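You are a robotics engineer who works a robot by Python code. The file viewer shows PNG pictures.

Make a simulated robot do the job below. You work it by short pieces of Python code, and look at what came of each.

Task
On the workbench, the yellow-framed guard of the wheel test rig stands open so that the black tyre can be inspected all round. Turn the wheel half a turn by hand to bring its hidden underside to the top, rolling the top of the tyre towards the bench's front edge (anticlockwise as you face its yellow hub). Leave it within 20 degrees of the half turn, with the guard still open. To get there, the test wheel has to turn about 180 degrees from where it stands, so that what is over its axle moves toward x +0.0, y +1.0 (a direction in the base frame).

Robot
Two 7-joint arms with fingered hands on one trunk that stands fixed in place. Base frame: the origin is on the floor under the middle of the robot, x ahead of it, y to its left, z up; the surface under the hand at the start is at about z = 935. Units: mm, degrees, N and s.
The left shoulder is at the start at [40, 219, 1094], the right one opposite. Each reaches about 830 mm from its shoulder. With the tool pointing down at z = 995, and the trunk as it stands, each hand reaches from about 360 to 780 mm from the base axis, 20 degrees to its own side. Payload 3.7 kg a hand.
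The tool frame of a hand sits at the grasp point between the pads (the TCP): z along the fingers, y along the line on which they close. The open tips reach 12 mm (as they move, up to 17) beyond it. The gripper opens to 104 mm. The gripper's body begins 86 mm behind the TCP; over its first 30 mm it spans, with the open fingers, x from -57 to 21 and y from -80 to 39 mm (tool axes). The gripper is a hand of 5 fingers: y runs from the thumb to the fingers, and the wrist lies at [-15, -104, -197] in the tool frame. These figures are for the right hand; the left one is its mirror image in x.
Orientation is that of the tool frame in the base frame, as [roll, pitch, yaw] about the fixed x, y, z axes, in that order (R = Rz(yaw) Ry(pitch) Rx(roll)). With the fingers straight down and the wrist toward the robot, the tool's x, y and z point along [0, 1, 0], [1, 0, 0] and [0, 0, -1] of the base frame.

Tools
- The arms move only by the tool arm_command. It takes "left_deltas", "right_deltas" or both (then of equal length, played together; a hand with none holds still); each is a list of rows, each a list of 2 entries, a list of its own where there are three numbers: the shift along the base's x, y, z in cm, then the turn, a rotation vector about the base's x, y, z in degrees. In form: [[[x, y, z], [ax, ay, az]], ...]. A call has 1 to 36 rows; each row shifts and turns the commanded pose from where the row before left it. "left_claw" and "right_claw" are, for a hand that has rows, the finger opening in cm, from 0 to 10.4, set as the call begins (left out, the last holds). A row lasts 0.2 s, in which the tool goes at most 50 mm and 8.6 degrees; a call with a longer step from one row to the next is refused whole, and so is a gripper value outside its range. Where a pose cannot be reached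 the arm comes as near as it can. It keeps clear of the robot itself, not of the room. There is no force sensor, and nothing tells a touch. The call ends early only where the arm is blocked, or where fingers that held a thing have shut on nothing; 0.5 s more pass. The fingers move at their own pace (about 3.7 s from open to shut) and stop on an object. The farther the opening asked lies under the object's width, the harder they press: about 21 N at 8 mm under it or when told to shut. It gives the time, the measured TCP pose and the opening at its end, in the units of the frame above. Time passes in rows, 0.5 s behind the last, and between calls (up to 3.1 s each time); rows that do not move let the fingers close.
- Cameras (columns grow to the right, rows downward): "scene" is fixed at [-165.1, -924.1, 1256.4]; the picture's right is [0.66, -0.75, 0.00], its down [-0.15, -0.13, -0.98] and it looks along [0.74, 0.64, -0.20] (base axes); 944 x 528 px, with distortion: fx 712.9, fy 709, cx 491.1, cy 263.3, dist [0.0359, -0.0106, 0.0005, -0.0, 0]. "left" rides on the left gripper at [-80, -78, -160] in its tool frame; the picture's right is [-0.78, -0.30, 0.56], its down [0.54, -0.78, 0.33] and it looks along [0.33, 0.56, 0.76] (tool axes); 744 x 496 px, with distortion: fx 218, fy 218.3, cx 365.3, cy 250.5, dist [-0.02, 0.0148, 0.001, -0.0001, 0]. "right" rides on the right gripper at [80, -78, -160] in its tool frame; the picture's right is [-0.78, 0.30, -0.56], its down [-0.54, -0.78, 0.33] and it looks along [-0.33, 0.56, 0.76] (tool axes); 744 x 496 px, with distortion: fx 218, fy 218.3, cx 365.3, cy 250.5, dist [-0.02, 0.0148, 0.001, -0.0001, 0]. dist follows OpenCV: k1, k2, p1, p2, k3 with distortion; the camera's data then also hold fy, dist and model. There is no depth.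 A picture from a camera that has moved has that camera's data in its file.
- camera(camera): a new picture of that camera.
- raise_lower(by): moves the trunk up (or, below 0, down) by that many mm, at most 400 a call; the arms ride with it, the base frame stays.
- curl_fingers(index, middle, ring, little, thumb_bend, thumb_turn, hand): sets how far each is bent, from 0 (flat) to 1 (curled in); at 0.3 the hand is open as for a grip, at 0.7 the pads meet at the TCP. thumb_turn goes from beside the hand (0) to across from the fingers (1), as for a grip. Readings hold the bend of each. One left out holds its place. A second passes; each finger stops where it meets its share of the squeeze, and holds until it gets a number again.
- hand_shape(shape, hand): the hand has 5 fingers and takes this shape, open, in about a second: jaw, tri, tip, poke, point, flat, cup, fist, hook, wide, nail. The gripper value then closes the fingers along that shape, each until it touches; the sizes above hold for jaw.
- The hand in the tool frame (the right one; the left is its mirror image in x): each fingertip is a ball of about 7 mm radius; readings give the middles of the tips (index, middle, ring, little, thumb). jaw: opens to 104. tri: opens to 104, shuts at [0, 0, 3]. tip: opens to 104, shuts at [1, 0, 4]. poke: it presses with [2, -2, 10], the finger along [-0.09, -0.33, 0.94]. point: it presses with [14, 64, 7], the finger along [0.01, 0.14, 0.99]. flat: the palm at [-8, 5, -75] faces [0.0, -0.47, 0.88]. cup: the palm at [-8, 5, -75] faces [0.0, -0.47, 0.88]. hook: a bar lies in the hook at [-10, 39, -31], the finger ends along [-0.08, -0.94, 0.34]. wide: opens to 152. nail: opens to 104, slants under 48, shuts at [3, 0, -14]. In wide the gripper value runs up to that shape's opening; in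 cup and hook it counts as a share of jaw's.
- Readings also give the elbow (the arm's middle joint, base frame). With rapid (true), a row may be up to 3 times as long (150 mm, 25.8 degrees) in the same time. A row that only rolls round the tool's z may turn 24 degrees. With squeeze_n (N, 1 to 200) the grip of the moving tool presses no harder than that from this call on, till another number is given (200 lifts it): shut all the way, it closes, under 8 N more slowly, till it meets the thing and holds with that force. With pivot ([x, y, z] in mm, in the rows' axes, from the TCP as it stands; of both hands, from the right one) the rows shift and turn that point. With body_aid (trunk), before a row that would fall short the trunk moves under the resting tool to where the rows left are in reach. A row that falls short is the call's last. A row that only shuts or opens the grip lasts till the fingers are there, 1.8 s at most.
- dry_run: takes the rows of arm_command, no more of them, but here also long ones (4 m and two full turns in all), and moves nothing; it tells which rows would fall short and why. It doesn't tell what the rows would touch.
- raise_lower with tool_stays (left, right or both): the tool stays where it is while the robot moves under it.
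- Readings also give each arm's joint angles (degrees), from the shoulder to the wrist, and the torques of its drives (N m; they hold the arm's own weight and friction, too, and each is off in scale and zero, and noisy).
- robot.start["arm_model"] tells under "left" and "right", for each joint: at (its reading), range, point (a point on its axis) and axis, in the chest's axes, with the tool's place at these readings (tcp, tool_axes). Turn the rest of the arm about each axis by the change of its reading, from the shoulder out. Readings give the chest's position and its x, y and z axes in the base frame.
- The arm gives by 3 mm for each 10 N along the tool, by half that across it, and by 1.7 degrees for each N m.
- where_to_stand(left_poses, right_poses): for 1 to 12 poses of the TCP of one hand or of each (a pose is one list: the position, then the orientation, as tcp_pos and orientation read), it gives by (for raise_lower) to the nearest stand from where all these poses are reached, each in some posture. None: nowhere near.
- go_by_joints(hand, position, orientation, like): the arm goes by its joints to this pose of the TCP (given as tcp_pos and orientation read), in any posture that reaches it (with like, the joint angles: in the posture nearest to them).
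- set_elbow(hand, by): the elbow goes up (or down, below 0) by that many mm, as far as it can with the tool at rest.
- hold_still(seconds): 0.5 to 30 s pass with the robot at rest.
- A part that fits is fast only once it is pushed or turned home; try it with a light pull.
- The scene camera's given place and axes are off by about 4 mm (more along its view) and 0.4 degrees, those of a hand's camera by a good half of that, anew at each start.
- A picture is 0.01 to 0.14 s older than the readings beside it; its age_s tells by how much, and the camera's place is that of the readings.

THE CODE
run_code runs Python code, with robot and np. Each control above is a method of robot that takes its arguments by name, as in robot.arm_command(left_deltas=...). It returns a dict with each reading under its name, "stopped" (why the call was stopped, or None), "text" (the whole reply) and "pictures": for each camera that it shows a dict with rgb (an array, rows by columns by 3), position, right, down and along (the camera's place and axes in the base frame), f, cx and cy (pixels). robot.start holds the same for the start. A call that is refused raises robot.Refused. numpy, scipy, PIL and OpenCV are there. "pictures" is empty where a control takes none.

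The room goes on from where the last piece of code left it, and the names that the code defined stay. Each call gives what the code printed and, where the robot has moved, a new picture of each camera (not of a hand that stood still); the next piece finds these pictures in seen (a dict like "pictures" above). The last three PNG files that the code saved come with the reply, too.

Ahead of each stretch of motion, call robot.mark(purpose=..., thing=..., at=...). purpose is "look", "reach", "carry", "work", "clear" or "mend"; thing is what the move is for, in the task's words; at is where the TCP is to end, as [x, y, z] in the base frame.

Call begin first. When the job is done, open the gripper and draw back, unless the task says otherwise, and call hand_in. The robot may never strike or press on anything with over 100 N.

Request:
begin()

```text
The code runs in /workdir/runs/start0.
time: 0.0
left_tcp_pos: [418.8, -73.5, 1169.6]
left_orientation: [180.0, -0.1, 89.9]
left_width: 103.7
left_shape: jaw
left_bend: [0.3, 0.3, 0.3, 0.3, 0.3, 0.97]
left_fingertips: [[-5.8, 57.3, 3.4], [11.9, 58.9, 4.4], [27.3, 60.5, 0.0], [43.4, 57.1, -19.8], [0.9, -59.0, 1.3]]
left_joint angles: [126.8, 4.9, -79.8, 85.6, 89.0, -100.0, 80.6]
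left_joint torques: [8.63, 3.6, 4.76, -4.54, -0.63, 0.03, -0.07]
left_elbow: [291.5, 224.5, 1285.0]
right_tcp_pos: [304.1, -466.5, 1222.1]
right_orientation: [-180.0, 0.0, 89.9]
right_width: 103.6
right_shape: jaw
right_bend: [0.3, 0.3, 0.3, 0.3, 0.3, 0.97]
right_fingertips: [[5.3, 58.5, 3.1], [-10.9, 59.2, 3.7], [-27.7, 59.1, 0.7], [-42.8, 57.1, -19.3], [0.2, -59.2, 2.6]]
right_joint angles: [29.1, 112.1, 17.6, 93.7, 112.5, -97.1, 10.0]
right_joint torques: [2.85, 10.2, 4.73, -2.87, -0.19, 0.76, 0.04]
right_elbow: [-2.4, -509.6, 1213.2]
trunk travel left (down, up): [-331.0, 140.0]
chest position: [0.7, -2.6, 1093.3]
chest axes: [[1.0, -0.0004, -0.0004], [0.0004, 1.0, 0.0024], [0.0004, -0.0024, 1.0]]
at 0 s; pictures: scene, right, left
```

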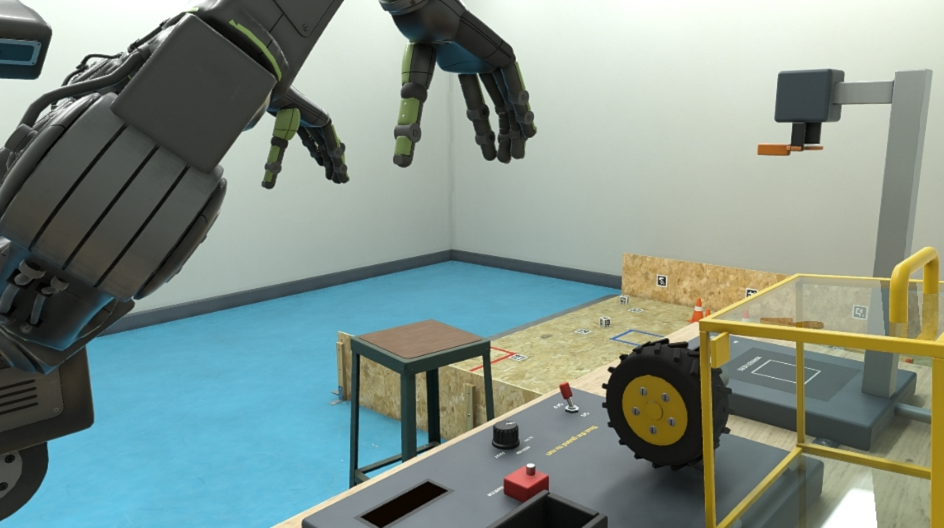

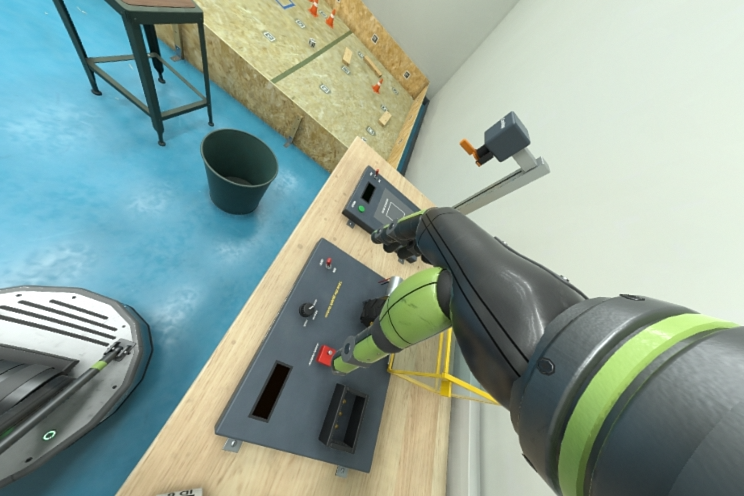

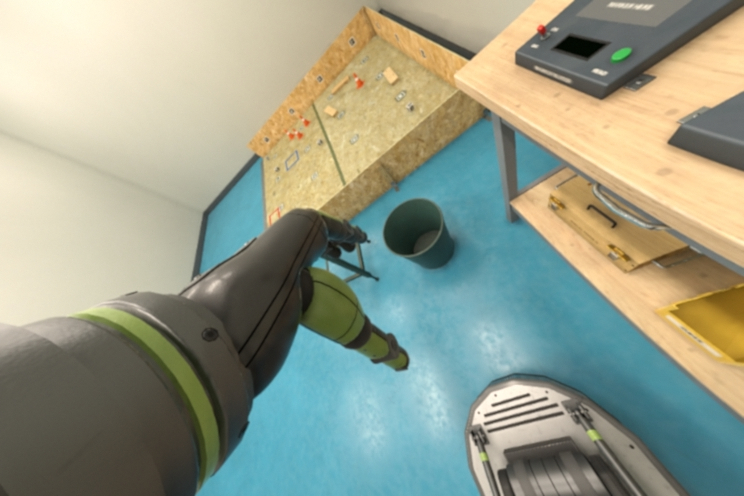

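```python
import numpy as np, cv2, json
from PIL import Image
S=robot.start
print(S.keys())
for k,p in S['pictures'].items():
    print(k,{a:(b if a!='rgb' else b.shape) for a,b in p.items()})
print(json.dumps(S['arm_model'],default=str))
def crop(p,box,s,name):
    im=Image.fromarray(p['rgb']).crop(box); im=im.resize((im.width*s,im.height*s),Image.LANCZOS); im.save(name)
crop(S['pictures']['scene'],(560,230,944,528),4,'a.png')
crop(S['pictures']['right'],(280,200,520,440),5,'b.png')
```

```text
dict_keys(['stopped', 'text', 'time', 'left_tcp_pos', 'left_orientation', 'left_width', 'left_shape', 'left_bend', 'left_fingertips', 'left_joint angles', 'left_joint torques', 'left_elbow', 'right_tcp_pos', 'right_orientation', 'right_width', 'right_shape', 'right_bend', 'right_fingertips', 'right_joint angles', 'right_joint torques', 'right_elbow', 'trunk travel left (down, up)', 'chest position', 'chest axes', 'pictures', 'arm_model'])
scene {'position': array([-165.1, -924.1, 1256.4]), 'right': array([ 0.6568, -0.7541,  0.    ]), 'down': array([-0.151 , -0.1315, -0.9798]), 'along': array([ 0.7388,  0.6435, -0.2002]), 'f': 712.9, 'cx': 491.1, 'cy': 263.3, 'fy': 709.0, 'dist': array([ 0.0359, -0.0106,  0.0005, -0.    ,  0.    ]), 'model': 'radial', 'age_s': 0.033, 'rgb': (528, 944, 3)}
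right {'position': array([ 227.9, -387.1, 1381.8]), 'right': array([ 0.2955, -0.7769,  0.556 ]), 'down': array([-0.7777, -0.5336, -0.3323]), 'along': array([ 0.5549, -0.3342, -0.7619]), 'f': 218.0, 'cx': 365.3, 'cy': 250.5, 'fy': 218.3, 'dist': array([-0.02  ,  0.0148,  0.001 , -0.0001,  0.    ]), 'model': 'radial', 'age_s': 0.046, 'rgb': (496, 744, 3)}
left {'position': array([ 340.4, -154.2, 1329.1]), 'right': array([-0.298 , -0.7753, -0.5569]), 'down': array([-0.7775,  0.5356, -0.3296]), 'along': array([ 0.5538,  0.3348, -0.7624]), 'f': 218.0, 'cx': 365.3, 'cy': 250.5, 'fy': 218.3, 'dist': array([-0.02  ,  0.0148,  0.001 , -0.0001,  0.    ]), 'model': 'radial', 'age_s': 0.048, 'rgb': (496, 744, 3)}
{"left": {"at": [126.8, 4.87, -79.83, 85.58, 89.02, -100.03, 80.63], "range": [[-66.0, 170.0], [-23.0, 147.0], [-147.0, 147.0], [2.0, 144.0], [-164.0, 164.0], [-115.0, 115.0], [-172.0, 172.0]], "point": [[39.5, 153.2, 0.2], [39.5, 221.7, 0.1], [115.4, 229.9, 56.9], [291.7, 229.5, 193.3], [309.8, 141.8, 227.4], [314.3, -51.5, 275.0], [347.4, -51.7, 231.0]], "axis": [[0.0, -1.0, 0.0024], [-0.5994, 0.0019, 0.8004], [-0.7976, -0.0863, -0.597], [0.602, -0.1777, -0.7785], [-0.0226, 0.9707, -0.2391], [-0.7878, -0.1646, -0.5935], [-0.6022, 0.0033, 0.7984]], "slides": [false, false, false, false, false, false, false], "tcp": [418.8, -67.3, 77.8], "tool_axes": [[0.0005, 1.0, -0.0037], [1.0, -0.0005, 0.0004], [0.0004, -0.0037, -1.0]]}, "right": {"at": [29.11, 112.09, 17.63, 93.66, 112.5, -97.08, 9.99], "range": [[-66.0, 170.0], [-23.0, 147.0], [-147.0, 147.0], [2.0, 144.0], [-164.0, 164.0], [-115.0, 115.0], [-172.0, 172.0]], "point": [[39.5, -148.0, 1.0], [39.5, -216.5, 1.1], [22.1, -304.6, 32.6], [-4.6, -507.9, 120.2], [58.8, -509.9, 192.0], [199.4, -475.1, 328.6], [232.5, -475.3, 284.7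]], "axis": [[0.0, -1.0, 0.0024], [-0.8735, -0.0012, -0.4868], [-0.1831, -0.9258, 0.3307], [-0.6944, 0.3599, 0.6231], [0.7061, 0.1744, 0.6862], [0.138, -0.9845, 0.1083], [0.6022, -0.0034, -0.7984]], "slides": [false, false, false, false, false, false, false], "tcp": [303.9, -461.0, 131.4], "tool_axes": [[0.0005, 1.0, -0.0039], [1.0, -0.0005, 0.0004], [0.0004, -0.0039, -1.0]]}}
at 0 s; pictures: a.png, b.png
```

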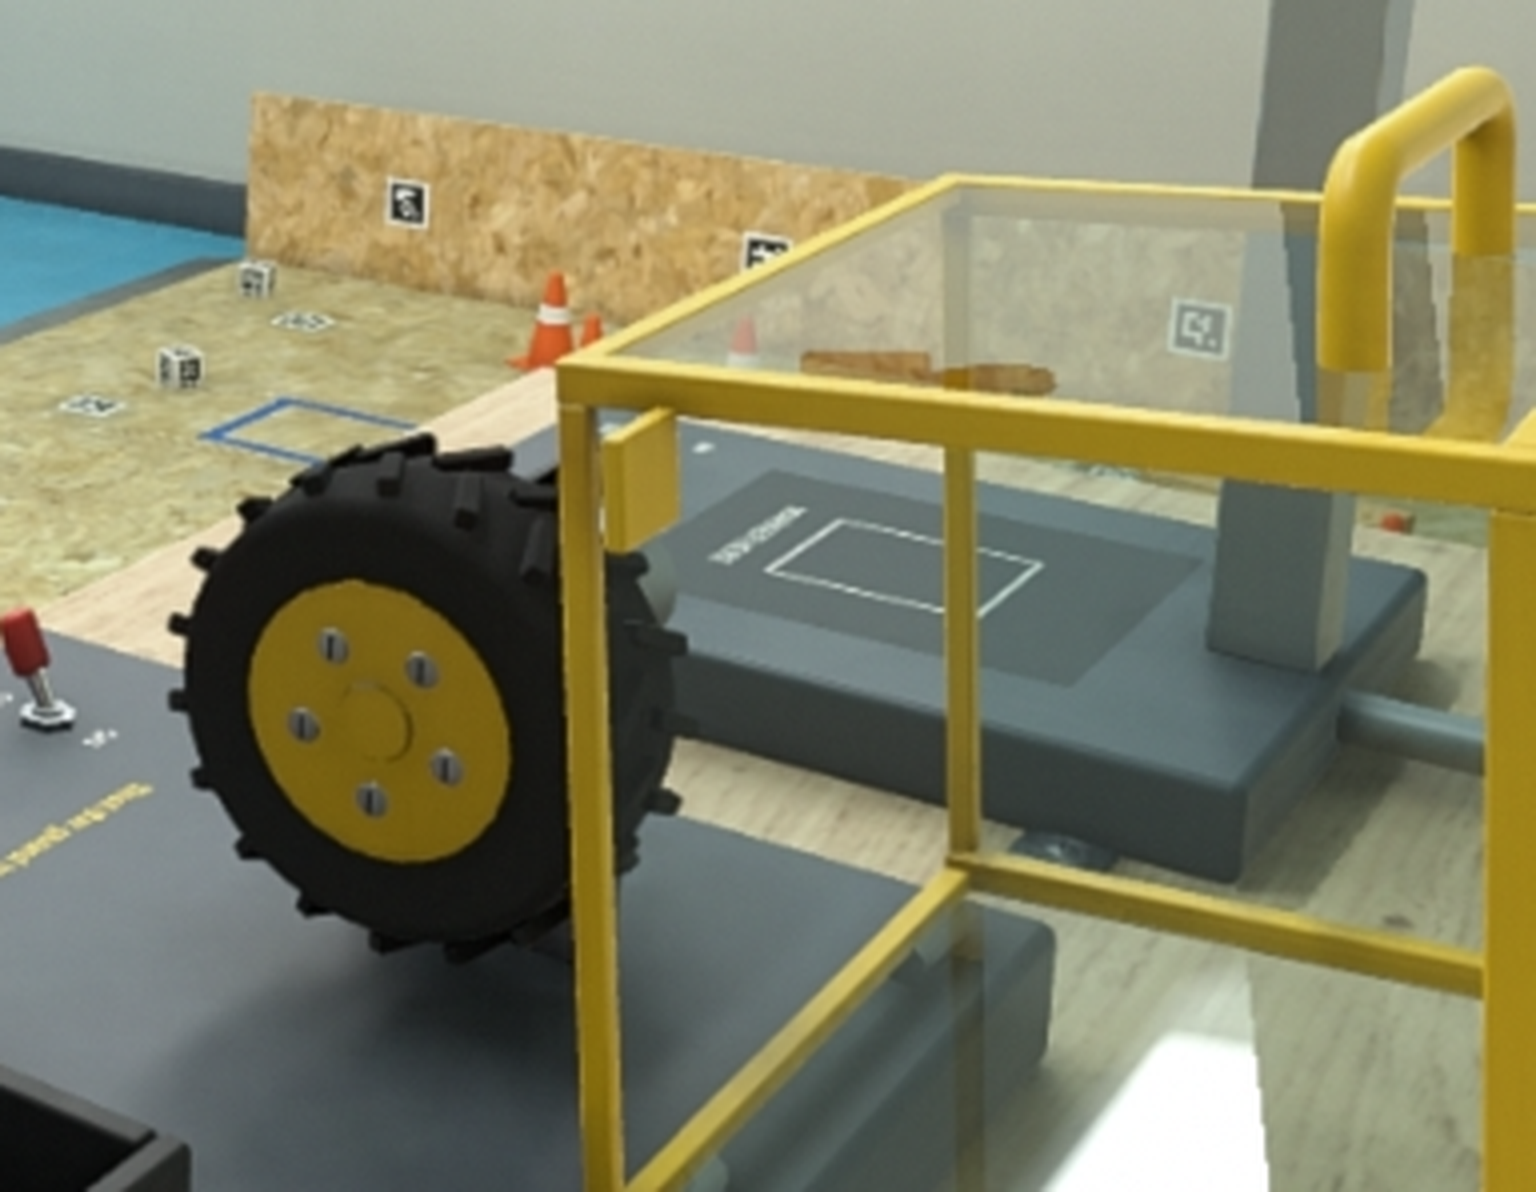

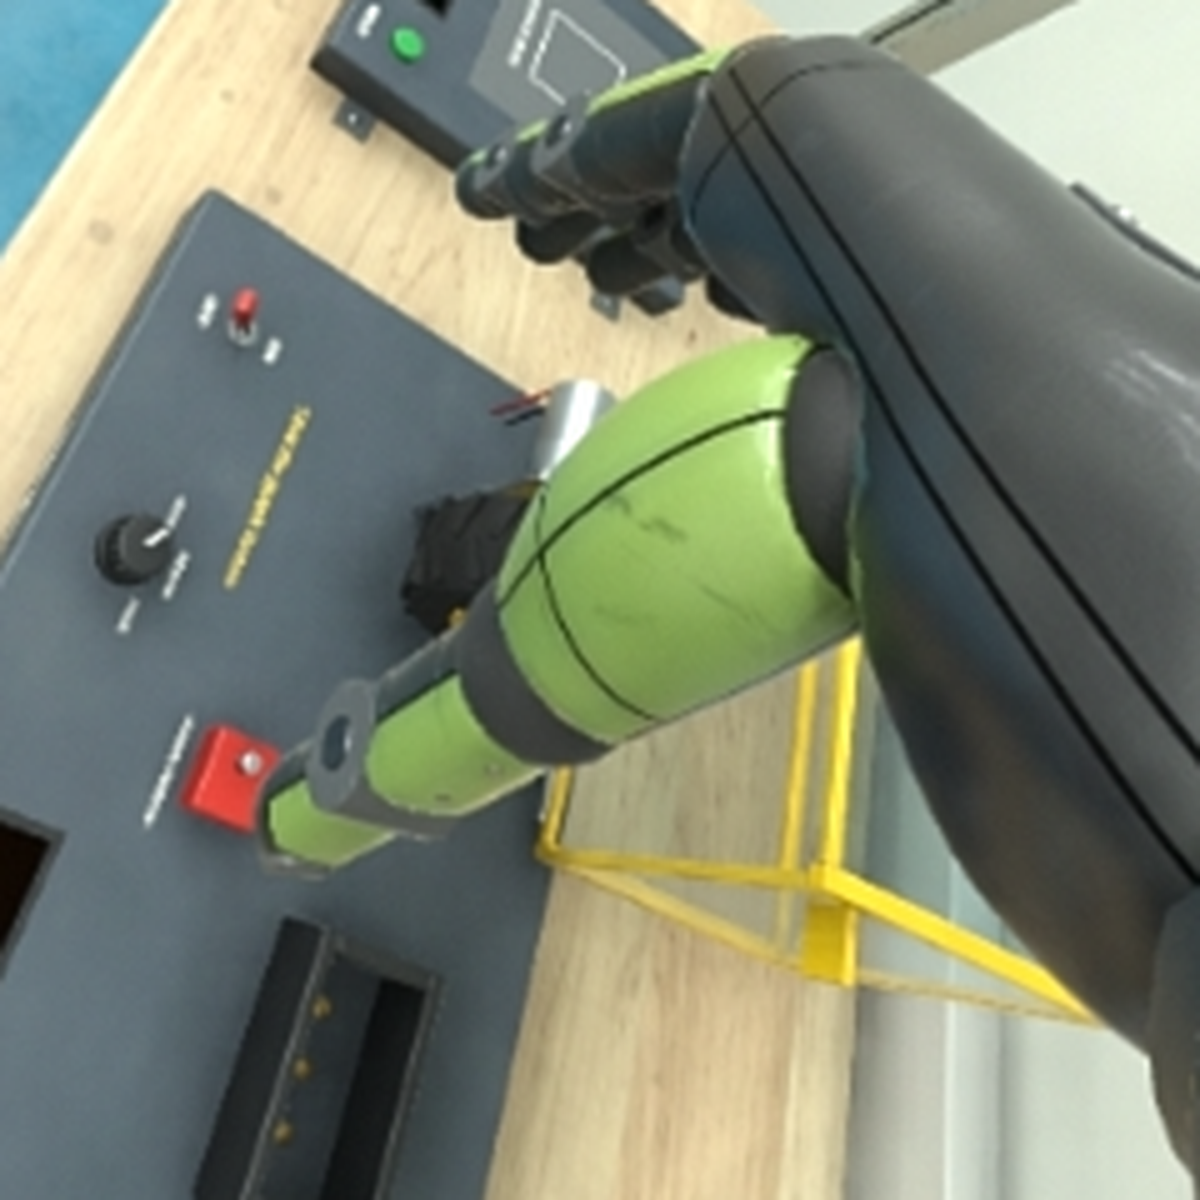

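```python
def ray(p,u,v):
    K=np.array([[p['f'],0,p['cx']],[0,p['fy'],p['cy']],[0,0,1]])
    x,y=cv2.undistortPointsIter(np.array([[[u,v]]],float),K,np.array(p['dist']),None,None,(3,100,1e-9))[0,0]
    d=p['right']*x+p['down']*y+p['along']; return np.array(p['position'],float),d/np.linalg.norm(d)
def proj(p,P):
    P=np.atleast_2d(np.array(P,float))-p['position']
    C=np.stack([P@p['right'],P@p['down'],P@p['along']],1)
    K=np.array([[p['f'],0,p['cx']],[0,p['fy'],p['cy']],[0,0,1]])
    return cv2.projectPoints(C,np.zeros(3),np.zeros(3),K,np.array(p['dist']))[0][:,0]
def tri(*obs):
    A=np.zeros((3,3));b=np.zeros(3);rs=[ray(*o) for o in obs]
    for o,d in rs:
        M=np.eye(3)-np.outer(d,d);A+=M;b+=M@o
    X=np.linalg.solve(A,b)
    return X.round(1),[round(float(np.linalg.norm(np.cross(X-o,d))),1) for o,d in rs]
def onplane(p,u,v,ax,val):
    o,d=ray(p,u,v); return (o+d*(val-o[ax])/d[ax]).round(1)
sc=S['pictures']['scene'];rc=S['pictures']['right'];lc=S['pictures']['left']
A=lambda x,y:(560+x/4-.5+.125,230+y/4-.5+.125)
B=lambda x,y:(280+x/5-.4,200+y/5-.4)
print('toggle base',tri((sc,*A(48,712)),(rc,*B(241,333))))
print('toggle tip',tri((sc,*A(18,615)),(rc,*B(247,297))))
print('plunger',tri((sc,530.5,465),(rc,*B(253,762))))
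print('knob',tri((sc,505,425),(rc,*B(134,545))))
print('guard corner top',tri((sc,*A(575,380)),(rc,*B(825,875))))
print('tab',tri((sc,*A(620,548)),(rc,*B(805,975))))
crop(sc,(280,360,640,528),4,'a.png')
crop(rc,(180,300,520,496),4,'b.png')
crop(sc,(590,320,750,480),7,'c.png')
```

```text
toggle base (array([ 450.8, -505.8,  942.4]), [0.5, 0.5])
toggle tip (array([ 453.8, -493.9,  967.3]), [1.3, 1.3])
plunger (array([ 287.2, -576.8,  962.2]), [1.3, 1.3])
knob (array([ 341.8, -500.3,  957. ]), [0.4, 0.4])
guard corner top (array([ 305.5, -716.6, 1112.5]), [1.8, 1.8])
tab (array([ 279.4, -737.3, 1092.2]), [1.0, 1.0])
at 0 s; pictures: a.png, b.png, c.png
```

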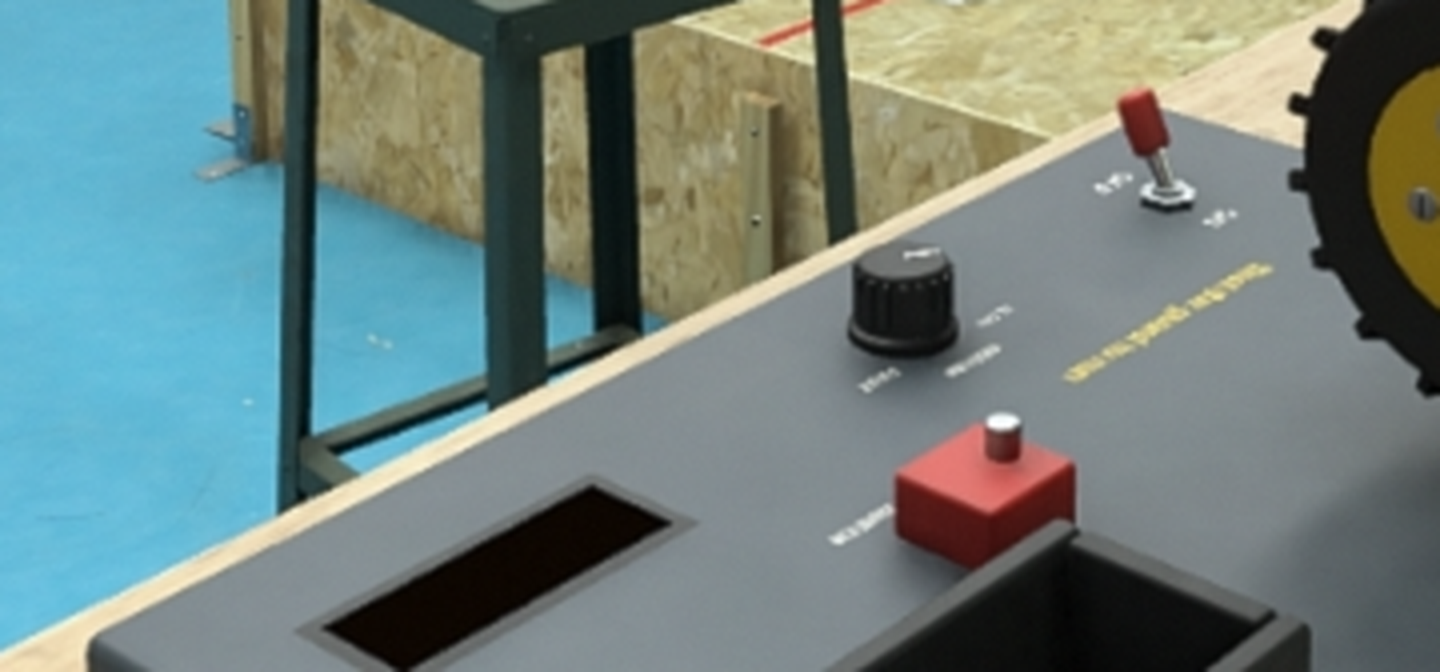

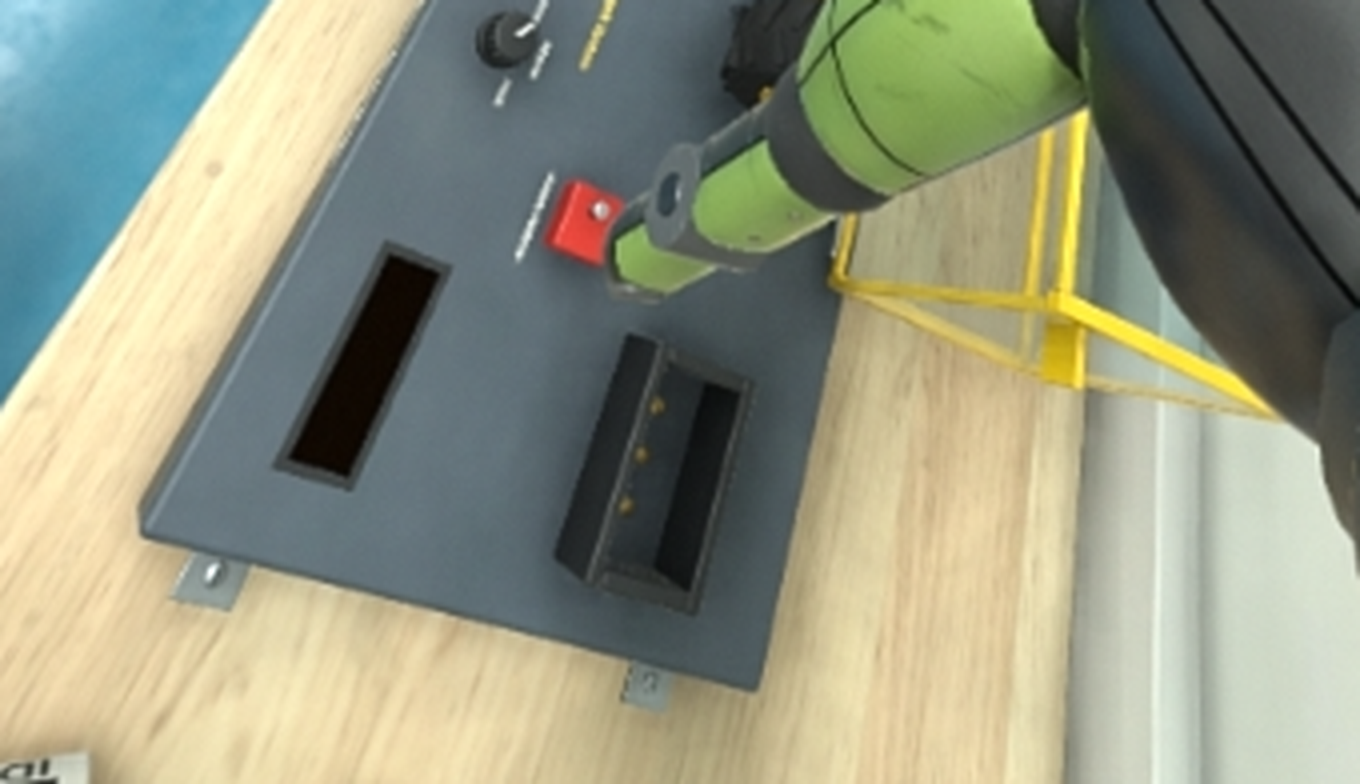

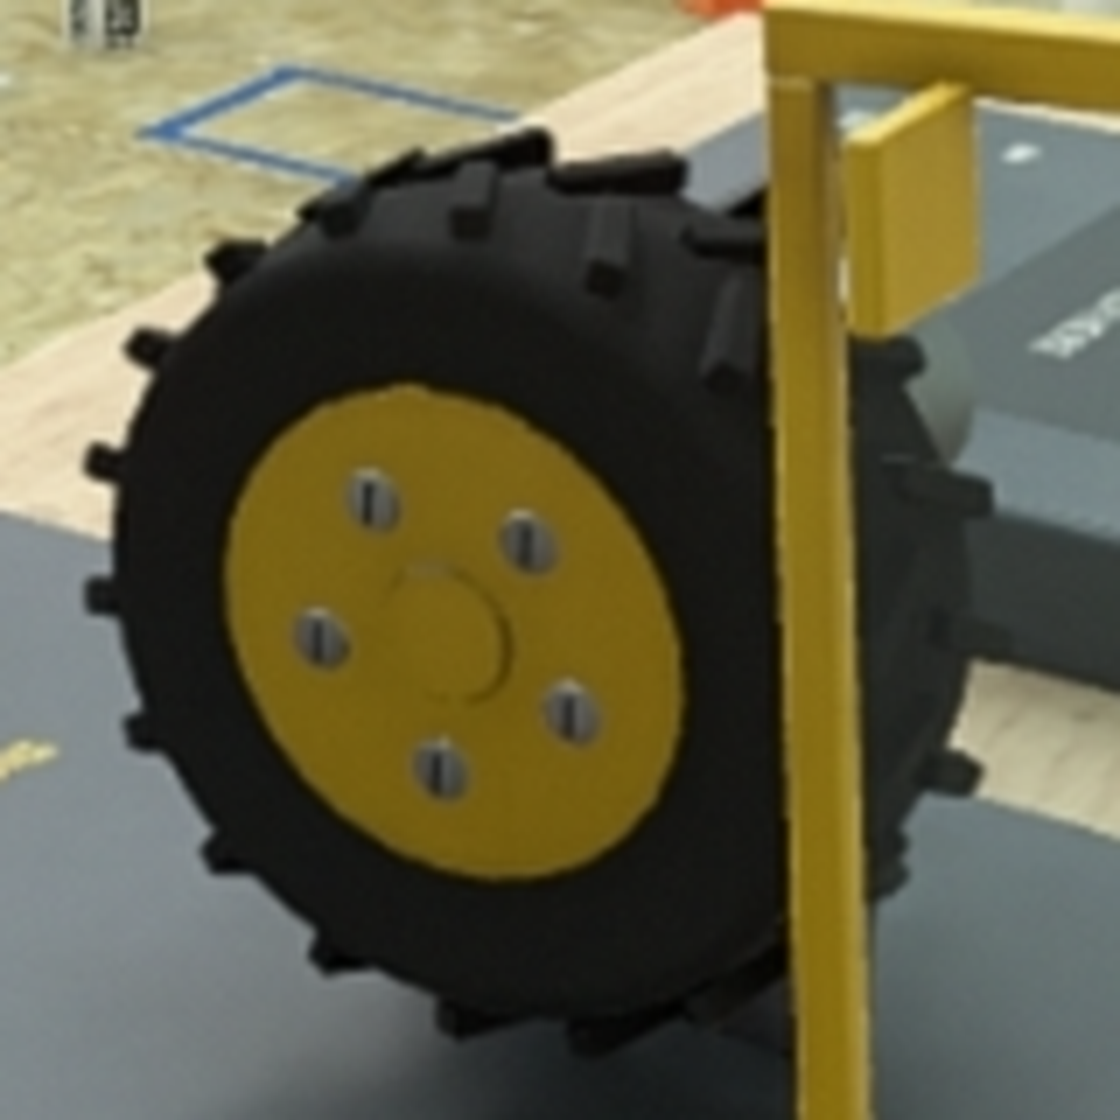

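```python
B2=lambda x,y:(180+x/4-.375,300+y/4-.375)
A2=lambda x,y:(280+x/4-.375,360+y/4-.375)
C=lambda x,y:(590+x/7-.43,320+y/7-.43)
print('display corner',tri((sc,*A2(592,485)),(rc,*B2(391,254))), tri((sc,*A2(672,523)),(rc,*B2(441,275))), tri((sc,*A2(320,628)),(rc,*B2(288,457))))
for n,uv in dict(fl=B2(143,532),bl=B2(757,688),fr=B(213,195),bmid=B2(832,300),rside=B(520,395),hinge=B2(838,285)).items(): print(n,onplane(rc,*uv,2,935))
print('rig back right',onplane(sc,*A(1052,925),2,935),'front right',onplane(sc,*A2(1165,108),2,935), 'fl',onplane(sc,*A2(92,640),2,935))
# hub ellipse
im=sc['rgb'].astype(int)
def hubmask(p):
    im=p['rgb'].astype(float)
    sub=cv2.resize(im[360:460,610:698],None,fx=6,fy=6,interpolation=cv2.INTER_CUBIC)
    m=((sub[...,0]-sub[...,2])>50).astype(np.uint8)
    cs,_=cv2.findContours(m,cv2.RETR_EXTERNAL,cv2.CHAIN_APPROX_NONE)
    c=max(cs,key=cv2.contourArea)[:,0].astype(float)
    return (c+.5)/6-.5+[610,360]
c=hubmask(sc)[::10]
from scipy.optimize import least_squares
def circ(P):
    r=least_squares(lambda q:np.hypot(P[:,0]-q[0],P[:,1]-q[1])-q[2],[*P.mean(0),30]);return r.x.round(1),r.fun.std().round(2)
bolts=[C(372,499),C(528,542),C(572,712),C(441,769),C(320,637)]
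lugs=[C(207,258),C(128,343),C(86,458),C(86,596),C(124,735),C(206,862),C(318,968),C(447,1035),C(585,1055)]
for X in [340,350,360,370,380,390]:
    P=np.array([onplane(sc,*uv,0,X) for uv in c])[:,1:]
    Pb=np.array([onplane(sc,*uv,0,X) for uv in bolts])[:,1:]
    Pl=np.array([onplane(sc,*uv,0,X) for uv in lugs])[:,1:]
    h=circ(P)
    print(X,h,circ(Pb),circ(Pl), 'hub bit', onplane(rc,*B(455,618),0,X), np.hypot(*(onplane(rc,*B(455,618),0,X)[1:]-h[0][:2])))
crop(rc,(345,265,415,335),14,'a.png')
im=Image.open('a.png'); im.point(lambda v:int(255*(v/255)**0.55)).save('a.png')
```

```text
display corner (array([ 239.1, -499.1,  939.1]), [1.4, 1.4]) (array([ 238.8, -524. ,  939.2]), [1.3, 1.3]) (array([ 164.1, -498. ,  938. ]), [1.4, 1.4])
fl [ 134.5 -463.9  935. ]
bl [ 133.8 -751.4  935. ]
fr [ 509.9 -466.3  935. ]
bmid [ 298.6 -746.1  935. ]
rside [ 510.6 -663.   935. ]
hinge [ 307.2 -748.   935. ]
rig back right [ 517.8 -746.5  935. ] front right [ 517.  -458.5  935. ] fl [ 133.2 -461.5  935. ]
340 (array([-661.5, 1019.3,   29.7]), np.float64(0.12)) (array([-661.3, 1019.3,   17.3]), np.float64(0.05)) (array([-662.5, 1020.3,   51.5]), np.float64(0.15)) hub bit [ 340.  -583.7 1063.8] 89.62750693843934
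350 (array([-656.3, 1014.6,   30.3]), np.float64(0.13)) (array([-656.1, 1014.7,   17.6]), np.float64(0.05)) (array([-657.5, 1015.7,   52.6]), np.float64(0.15)) hub bit [ 350.  -601.2 1035.4] 58.89524598811005
360 (array([-651.1, 1009.9,   30.9]), np.float64(0.13)) (array([-651. , 1009.9,   17.9]), np.float64(0.04)) (array([-652.3, 1011. ,   53.6]), np.float64(0.16)) hub bit [ 360.  -618.7 1007. ] 32.529525050329255
370 (array([-645.9, 1005.2,   31.5]), np.float64(0.13)) (array([-645.7, 1005.3,   18.3]), np.float64(0.03)) (array([-647.1, 1006.3,   54.6]), np.float64(0.16)) hub bit [ 370.  -636.3  978.7] 28.185279846047305
380 (array([-640.7, 1000.6,   32. ]), np.float64(0.13)) (array([-640.5, 1000.6,   18.6]), np.float64(0.04)) (array([-641.9, 1001.6,   55.6]), np.float64(0.16)) hub bit [ 380.  -653.8  950.3] 51.97787991059278
390 (array([-635.5,  995.9,   32.6]), np.float64(0.13)) (array([-635.3,  995.9,   19. ]), np.float64(0.05)) (array([-636.8,  997. ,   56.7]), np.float64(0.19)) hub bit [ 390.  -671.3  921.9] 82.20486603602001
at 0 s; pictures: a.png
```

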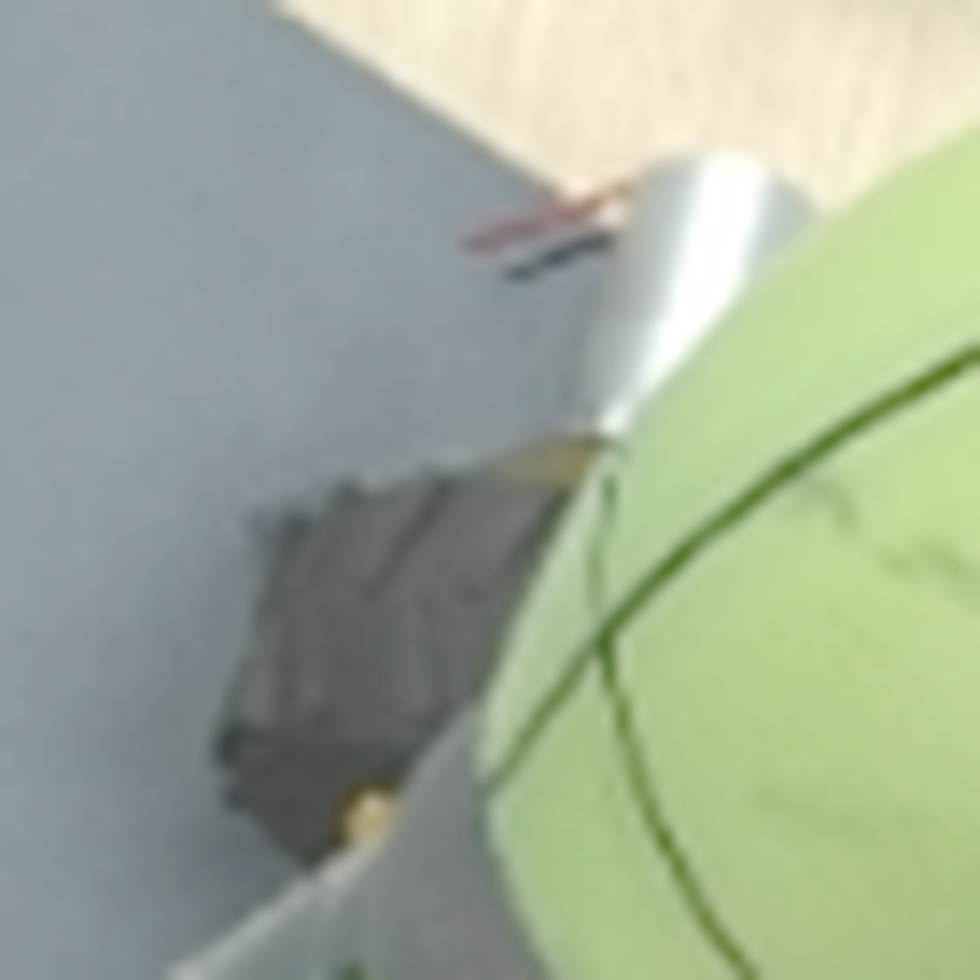

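```python
from PIL import ImageDraw
for X in (295,305,315):
    print(X,'post top',onplane(sc,*A(575,375),0,X),'post bottom',onplane(sc,711,527,0,X),'rear top',onplane(sc,*A(1520,470),0,X),'| rc',onplane(rc,*B(825,875),0,X),onplane(rc,*B(548,852),0,X),onplane(rc,*B(1090,1015),0,X))
for Y in (-715,-725,-735,-745):
    print(Y,'near top',onplane(sc,*A(575,375),1,Y),'far top',onplane(sc,*A(955,185),1,Y),'far bottom',onplane(sc,*A(962,870),1,Y))
def overlay(p,box,s,name,curves=(),pts=(),gamma=0.7):
    im=Image.fromarray(p['rgb']).crop(box); im=im.resize((im.width*s,im.height*s),Image.LANCZOS).point(lambda v:int(255*(v/255)**gamma))
    d=ImageDraw.Draw(im)
    f=lambda P:(proj(p,P)-box[:2]+.5)*s-.5
    for cv in curves: d.line([tuple(q) for q in f(cv)],fill=(0,255,255),width=1)
    for P in pts:
        q=f(P)[0]; d.ellipse([q[0]-4,q[1]-4,q[0]+4,q[1]+4],outline=(255,0,0))
    im.save(name)
t=np.radians(np.arange(0,361,5))
ring=lambda X,r,cy=-651,cz=1010:np.stack([X+0*t,cy+r*np.sin(t),cz+r*np.cos(t)],1)
cv=[ring(360,31),ring(363,54),ring(402,54)]
overlay(sc,(590,320,750,480),7,'a.png',cv)
overlay(rc,(345,265,415,335),14,'b.png',cv)
print(robot.dry_run(right_deltas=[[[8.9,-15,-12],[0,0,-90]],[[0,0,-4],[-10,0,0]],[[0,7.5,-3.5],[-15,0,0]]])['text'])
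```

```text
295 post top [ 295.  -720.  1115.1] post bottom [ 295.  -734.5  964.1] rear top [ 295.  -859.  1128.3] | rc [ 295.  -669.9 1152.5] [ 295.  -685.4 1012.2] [ 295.  -801.5 1152. ]
305 post top [ 305.  -715.5 1112. ] post bottom [ 305.  -730.4  957.8] rear top [ 305.  -857.6 1125.5] | rc [ 305.  -712.  1118.3] [ 305.  -729.8  957.2] [ 305.  -863.3 1117.7]
315 post top [ 315.  -711.1 1108.9] post bottom [ 315.  -726.3  951.4] rear top [ 315.  -856.2 1122.7] | rc [ 315.  -754.2 1084.1] [ 315.  -774.3  902.1] [ 315.  -925.1 1083.4]
-715 near top [ 306.2 -715.  1111.6] far top [ 503.6 -715.  1113.5] far bottom [ 554.  -715.   925.5]
-725 near top [ 283.6 -725.  1118.6] far top [ 471.6 -725.  1120.4] far bottom [ 519.6 -725.   941.3]
-735 near top [ 261.1 -735.  1125.5] far top [ 439.6 -735.  1127.2] far bottom [ 485.3 -735.   957.2]
-745 near top [ 238.6 -745.  1132.4] far top [ 407.6 -745.  1134. ] far bottom [ 450.9 -745.   973. ]
every row is in reach
right fingertips at the last pose, as now bent (base frame): [[399.0, -594.0, 1050.0], [382.0, -596.0, 1049.0], [365.0, -594.0, 1053.0], [350.0, -584.0, 1069.0], [393.0, -488.0, 1001.0]]
at 0 s; pictures: scene, a.png, b.png
```

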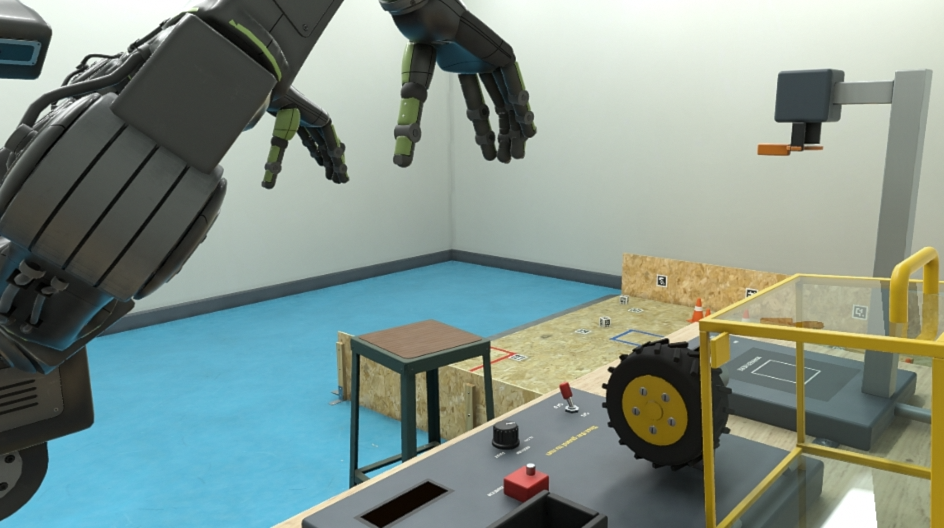

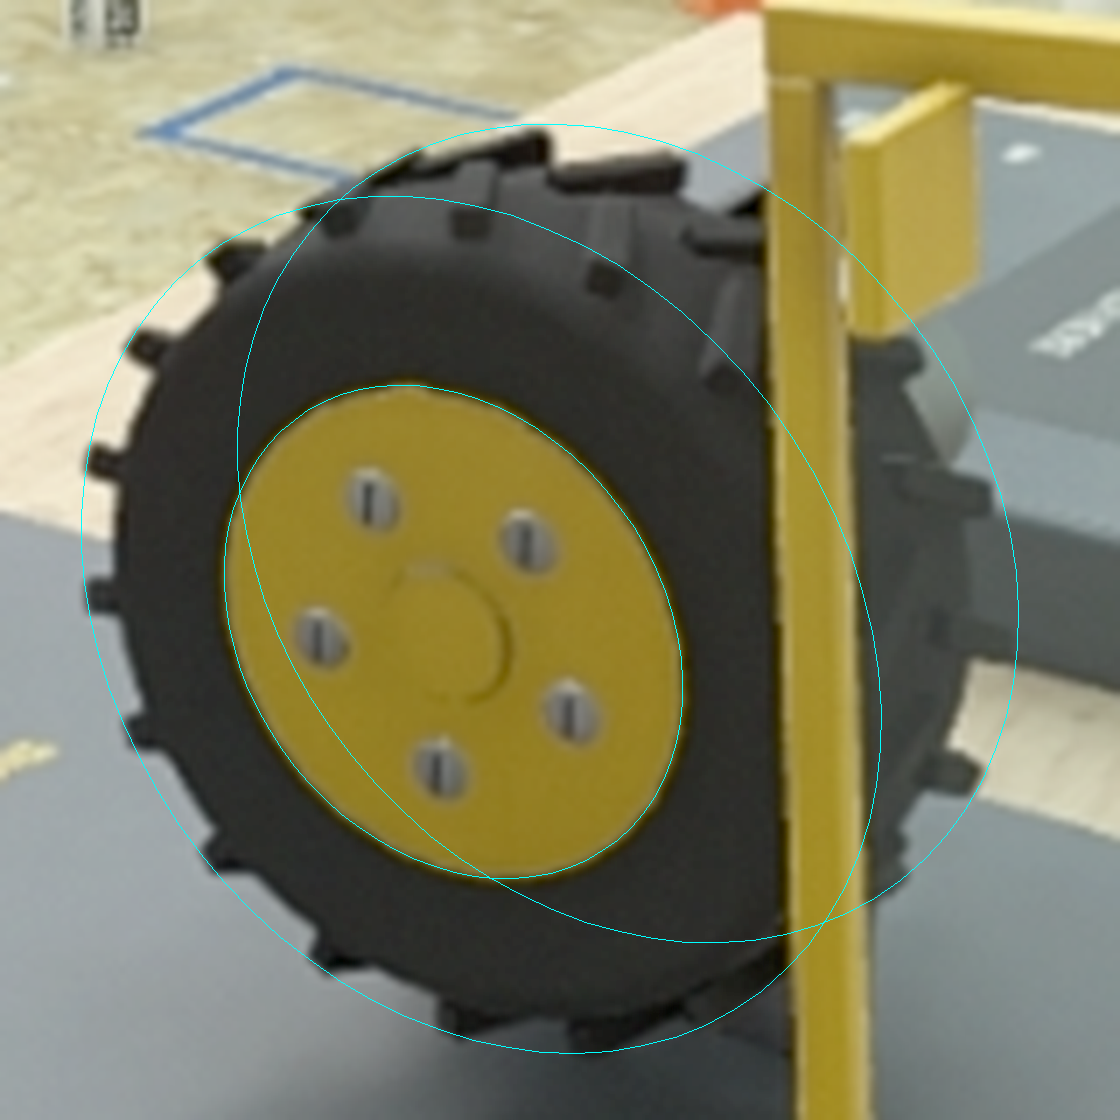

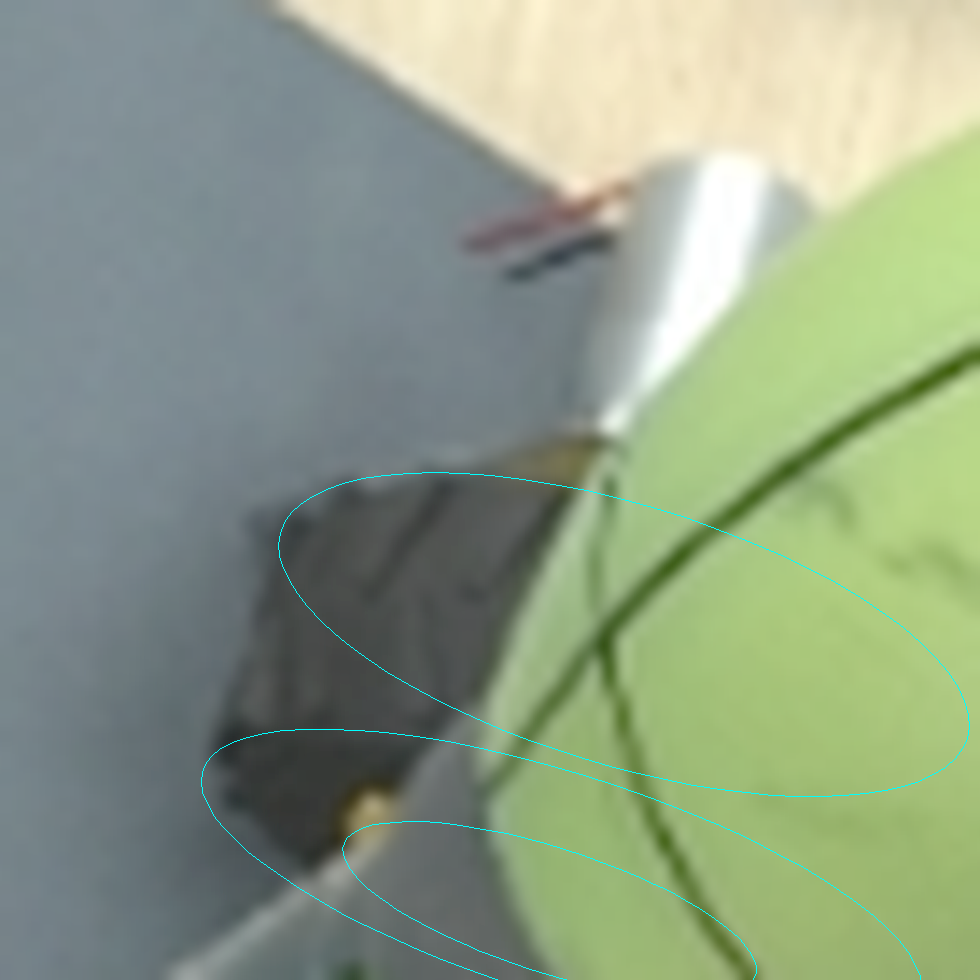

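```python
from scipy.spatial.transform import Rotation as Rot, Slerp
TIP=np.array([-2.8,58.8,3.4])   # between index and middle tips
Rt=lambda tilt:Rot.from_euler('x',180-tilt,degrees=True)
cmdP=np.array(S['right_tcp_pos'],float);cmdR=Rot.from_euler('xyz',S['right_orientation'],degrees=True)
def rows_of(poses):
    P,R=cmdP,cmdR;rows=[]
    for p,r in poses:
        rows.append([((p-P)/10).tolist(),(r*R.inv()).as_rotvec(degrees=True).tolist()]);P,R=p,r
    return rows
def go(poses,**k):
    global cmdP,cmdR,last
    last=robot.arm_command(right_deltas=rows_of(poses),**k)
    cmdP,cmdR=poses[-1]
    print('cmd',cmdP.round(1),cmdR.as_euler('xyz',degrees=True).round(1),'stopped',last['stopped'])
    print('\n'.join(l for l in last['text'].split('\n') if not l.startswith('left')))
    return last
tippose=lambda T,tilt:(np.array(T,float)-Rt(tilt).apply(TIP),Rt(tilt))
def line(p1,r1,n):
    sl=Slerp([0,1],Rot.concatenate([cmdR,r1]));out=[]
    for i in range(1,n+1):
        s=(1-np.cos(np.pi*i/n))/2;out.append((cmdP+(p1-cmdP)*s,sl(min(s,1))))
    return out
p,r=tippose([384,-672,1085],15)
print(p,r.as_matrix().round(2))
poses=line(p,r,18)
d=robot.dry_run(right_deltas=rows_of(poses))['text'];print(d)
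if d.startswith('every row'):
    robot.mark(purpose='reach',thing='black tyre of the test wheel',at=p.round().tolist())
    go(poses)
```

```text
[ 386.8        -614.32357666 1073.06558796] [[ 1.    0.    0.  ]
 [ 0.   -0.97 -0.26]
 [ 0.    0.26 -0.97]]
every row is in reach
right fingertips at the last pose, as now bent (base frame): [[393.0, -670.0, 1086.0], [376.0, -671.0, 1085.0], [359.0, -670.0, 1089.0], [344.0, -663.0, 1107.0], [387.0, -557.0, 1057.0]]
cmd [ 386.8 -614.3 1073.1] [165.  -0.  -0.] stopped None
time: 4.7
right_tcp_pos: [386.7, -614.3, 1074.2]
right_orientation: [165.1, 0.0, 0.1]
right_width: 103.6
right_shape: jaw
right_bend: [0.3, 0.3, 0.3, 0.3, 0.3, 0.97]
right_fingertips: [[5.3, 58.5, 3.1], [-10.9, 59.2, 3.7], [-27.7, 59.1, 0.7], [-42.8, 57.1, -19.3], [0.2, -59.2, 2.6]]
right_joint angles: [-7.2, 118.6, 9.0, 97.2, 66.9, -96.6, 98.7]
right_joint torques: [7.48, 11.87, 5.68, -3.28, -1.07, -0.15, 0.01]
right_elbow: [77.7, -497.6, 1243.8]
right joints allow a turn about the tool's z of: [100.0, -180.0]
trunk travel left (down, up): [-331.0, 140.0]
chest position: [1.2, -3.6, 1093.4]
chest axes: [[1.0, 0.0, -0.001], [0.0, 1.0, 0.0024], [0.001, -0.0024, 1.0]]
at 5 s; pictures: scene, right
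```

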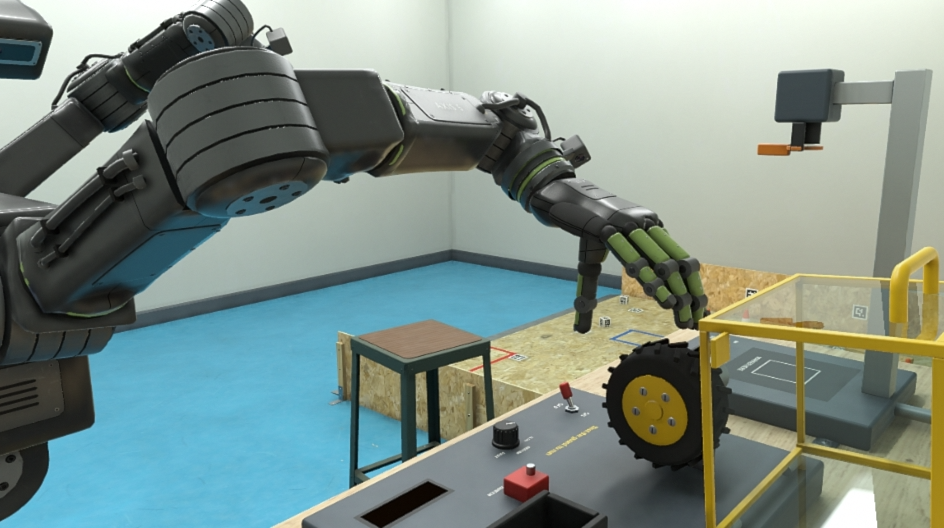

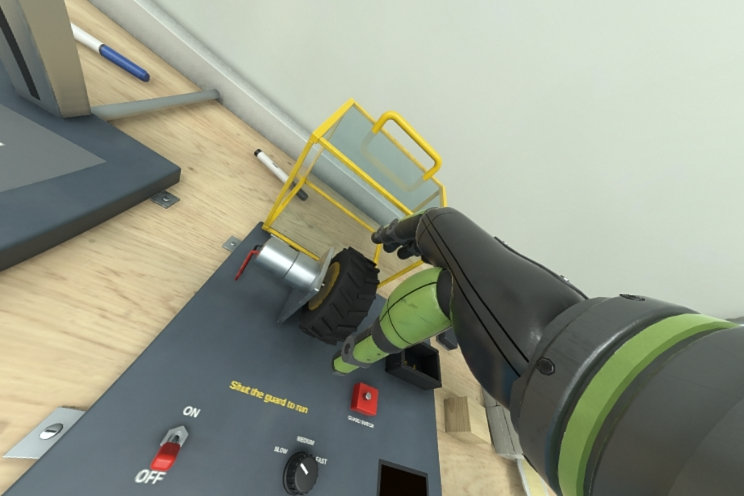

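```python
sc1,rc1=seen['scene'],seen['right']
def tips(r):
    R=Rot.from_euler('xyz',r['right_orientation'],degrees=True);return R.apply(np.array(r['right_fingertips']))+r['right_tcp_pos']
print(tips(last).round(1))
cv=[ring(364,31,-649,1008),ring(366,54,-649,1008),ring(402,54,-649,1008),ring(404,31,-649,1008)]
overlay(sc1,(560,240,760,480),5,'a.png',cv,tips(last))
overlay(rc1,(270,215,410,355),8,'b.png',cv,tips(last),0.55)
overlay(rc1,(270,215,410,355),8,'c.png',gamma=0.5)
print(tri((sc,530.5,465),(rc1,368.5,395.5)),tri((rc,*B(253,762)),(rc1,368.5,395.5)))
print(tri((sc,*A(955,185)),(rc1,315,135)))
```

```text
[[ 392.1 -671.6 1086.2]
 [ 375.9 -672.5 1085.8]
 [ 359.1 -671.6 1088.7]
 [ 344.  -664.6 1107.5]
 [ 386.8 -557.8 1056.5]]
(array([ 283.7, -575.7,  963. ]), [1.9, 1.9]) (array([ 287.2, -573.1,  969.9]), [1.1, 1.1])
(array([ 495.6, -717. , 1114.1]), [1.2, 1.2])
at 5 s; pictures: a.png, b.png, c.png
```

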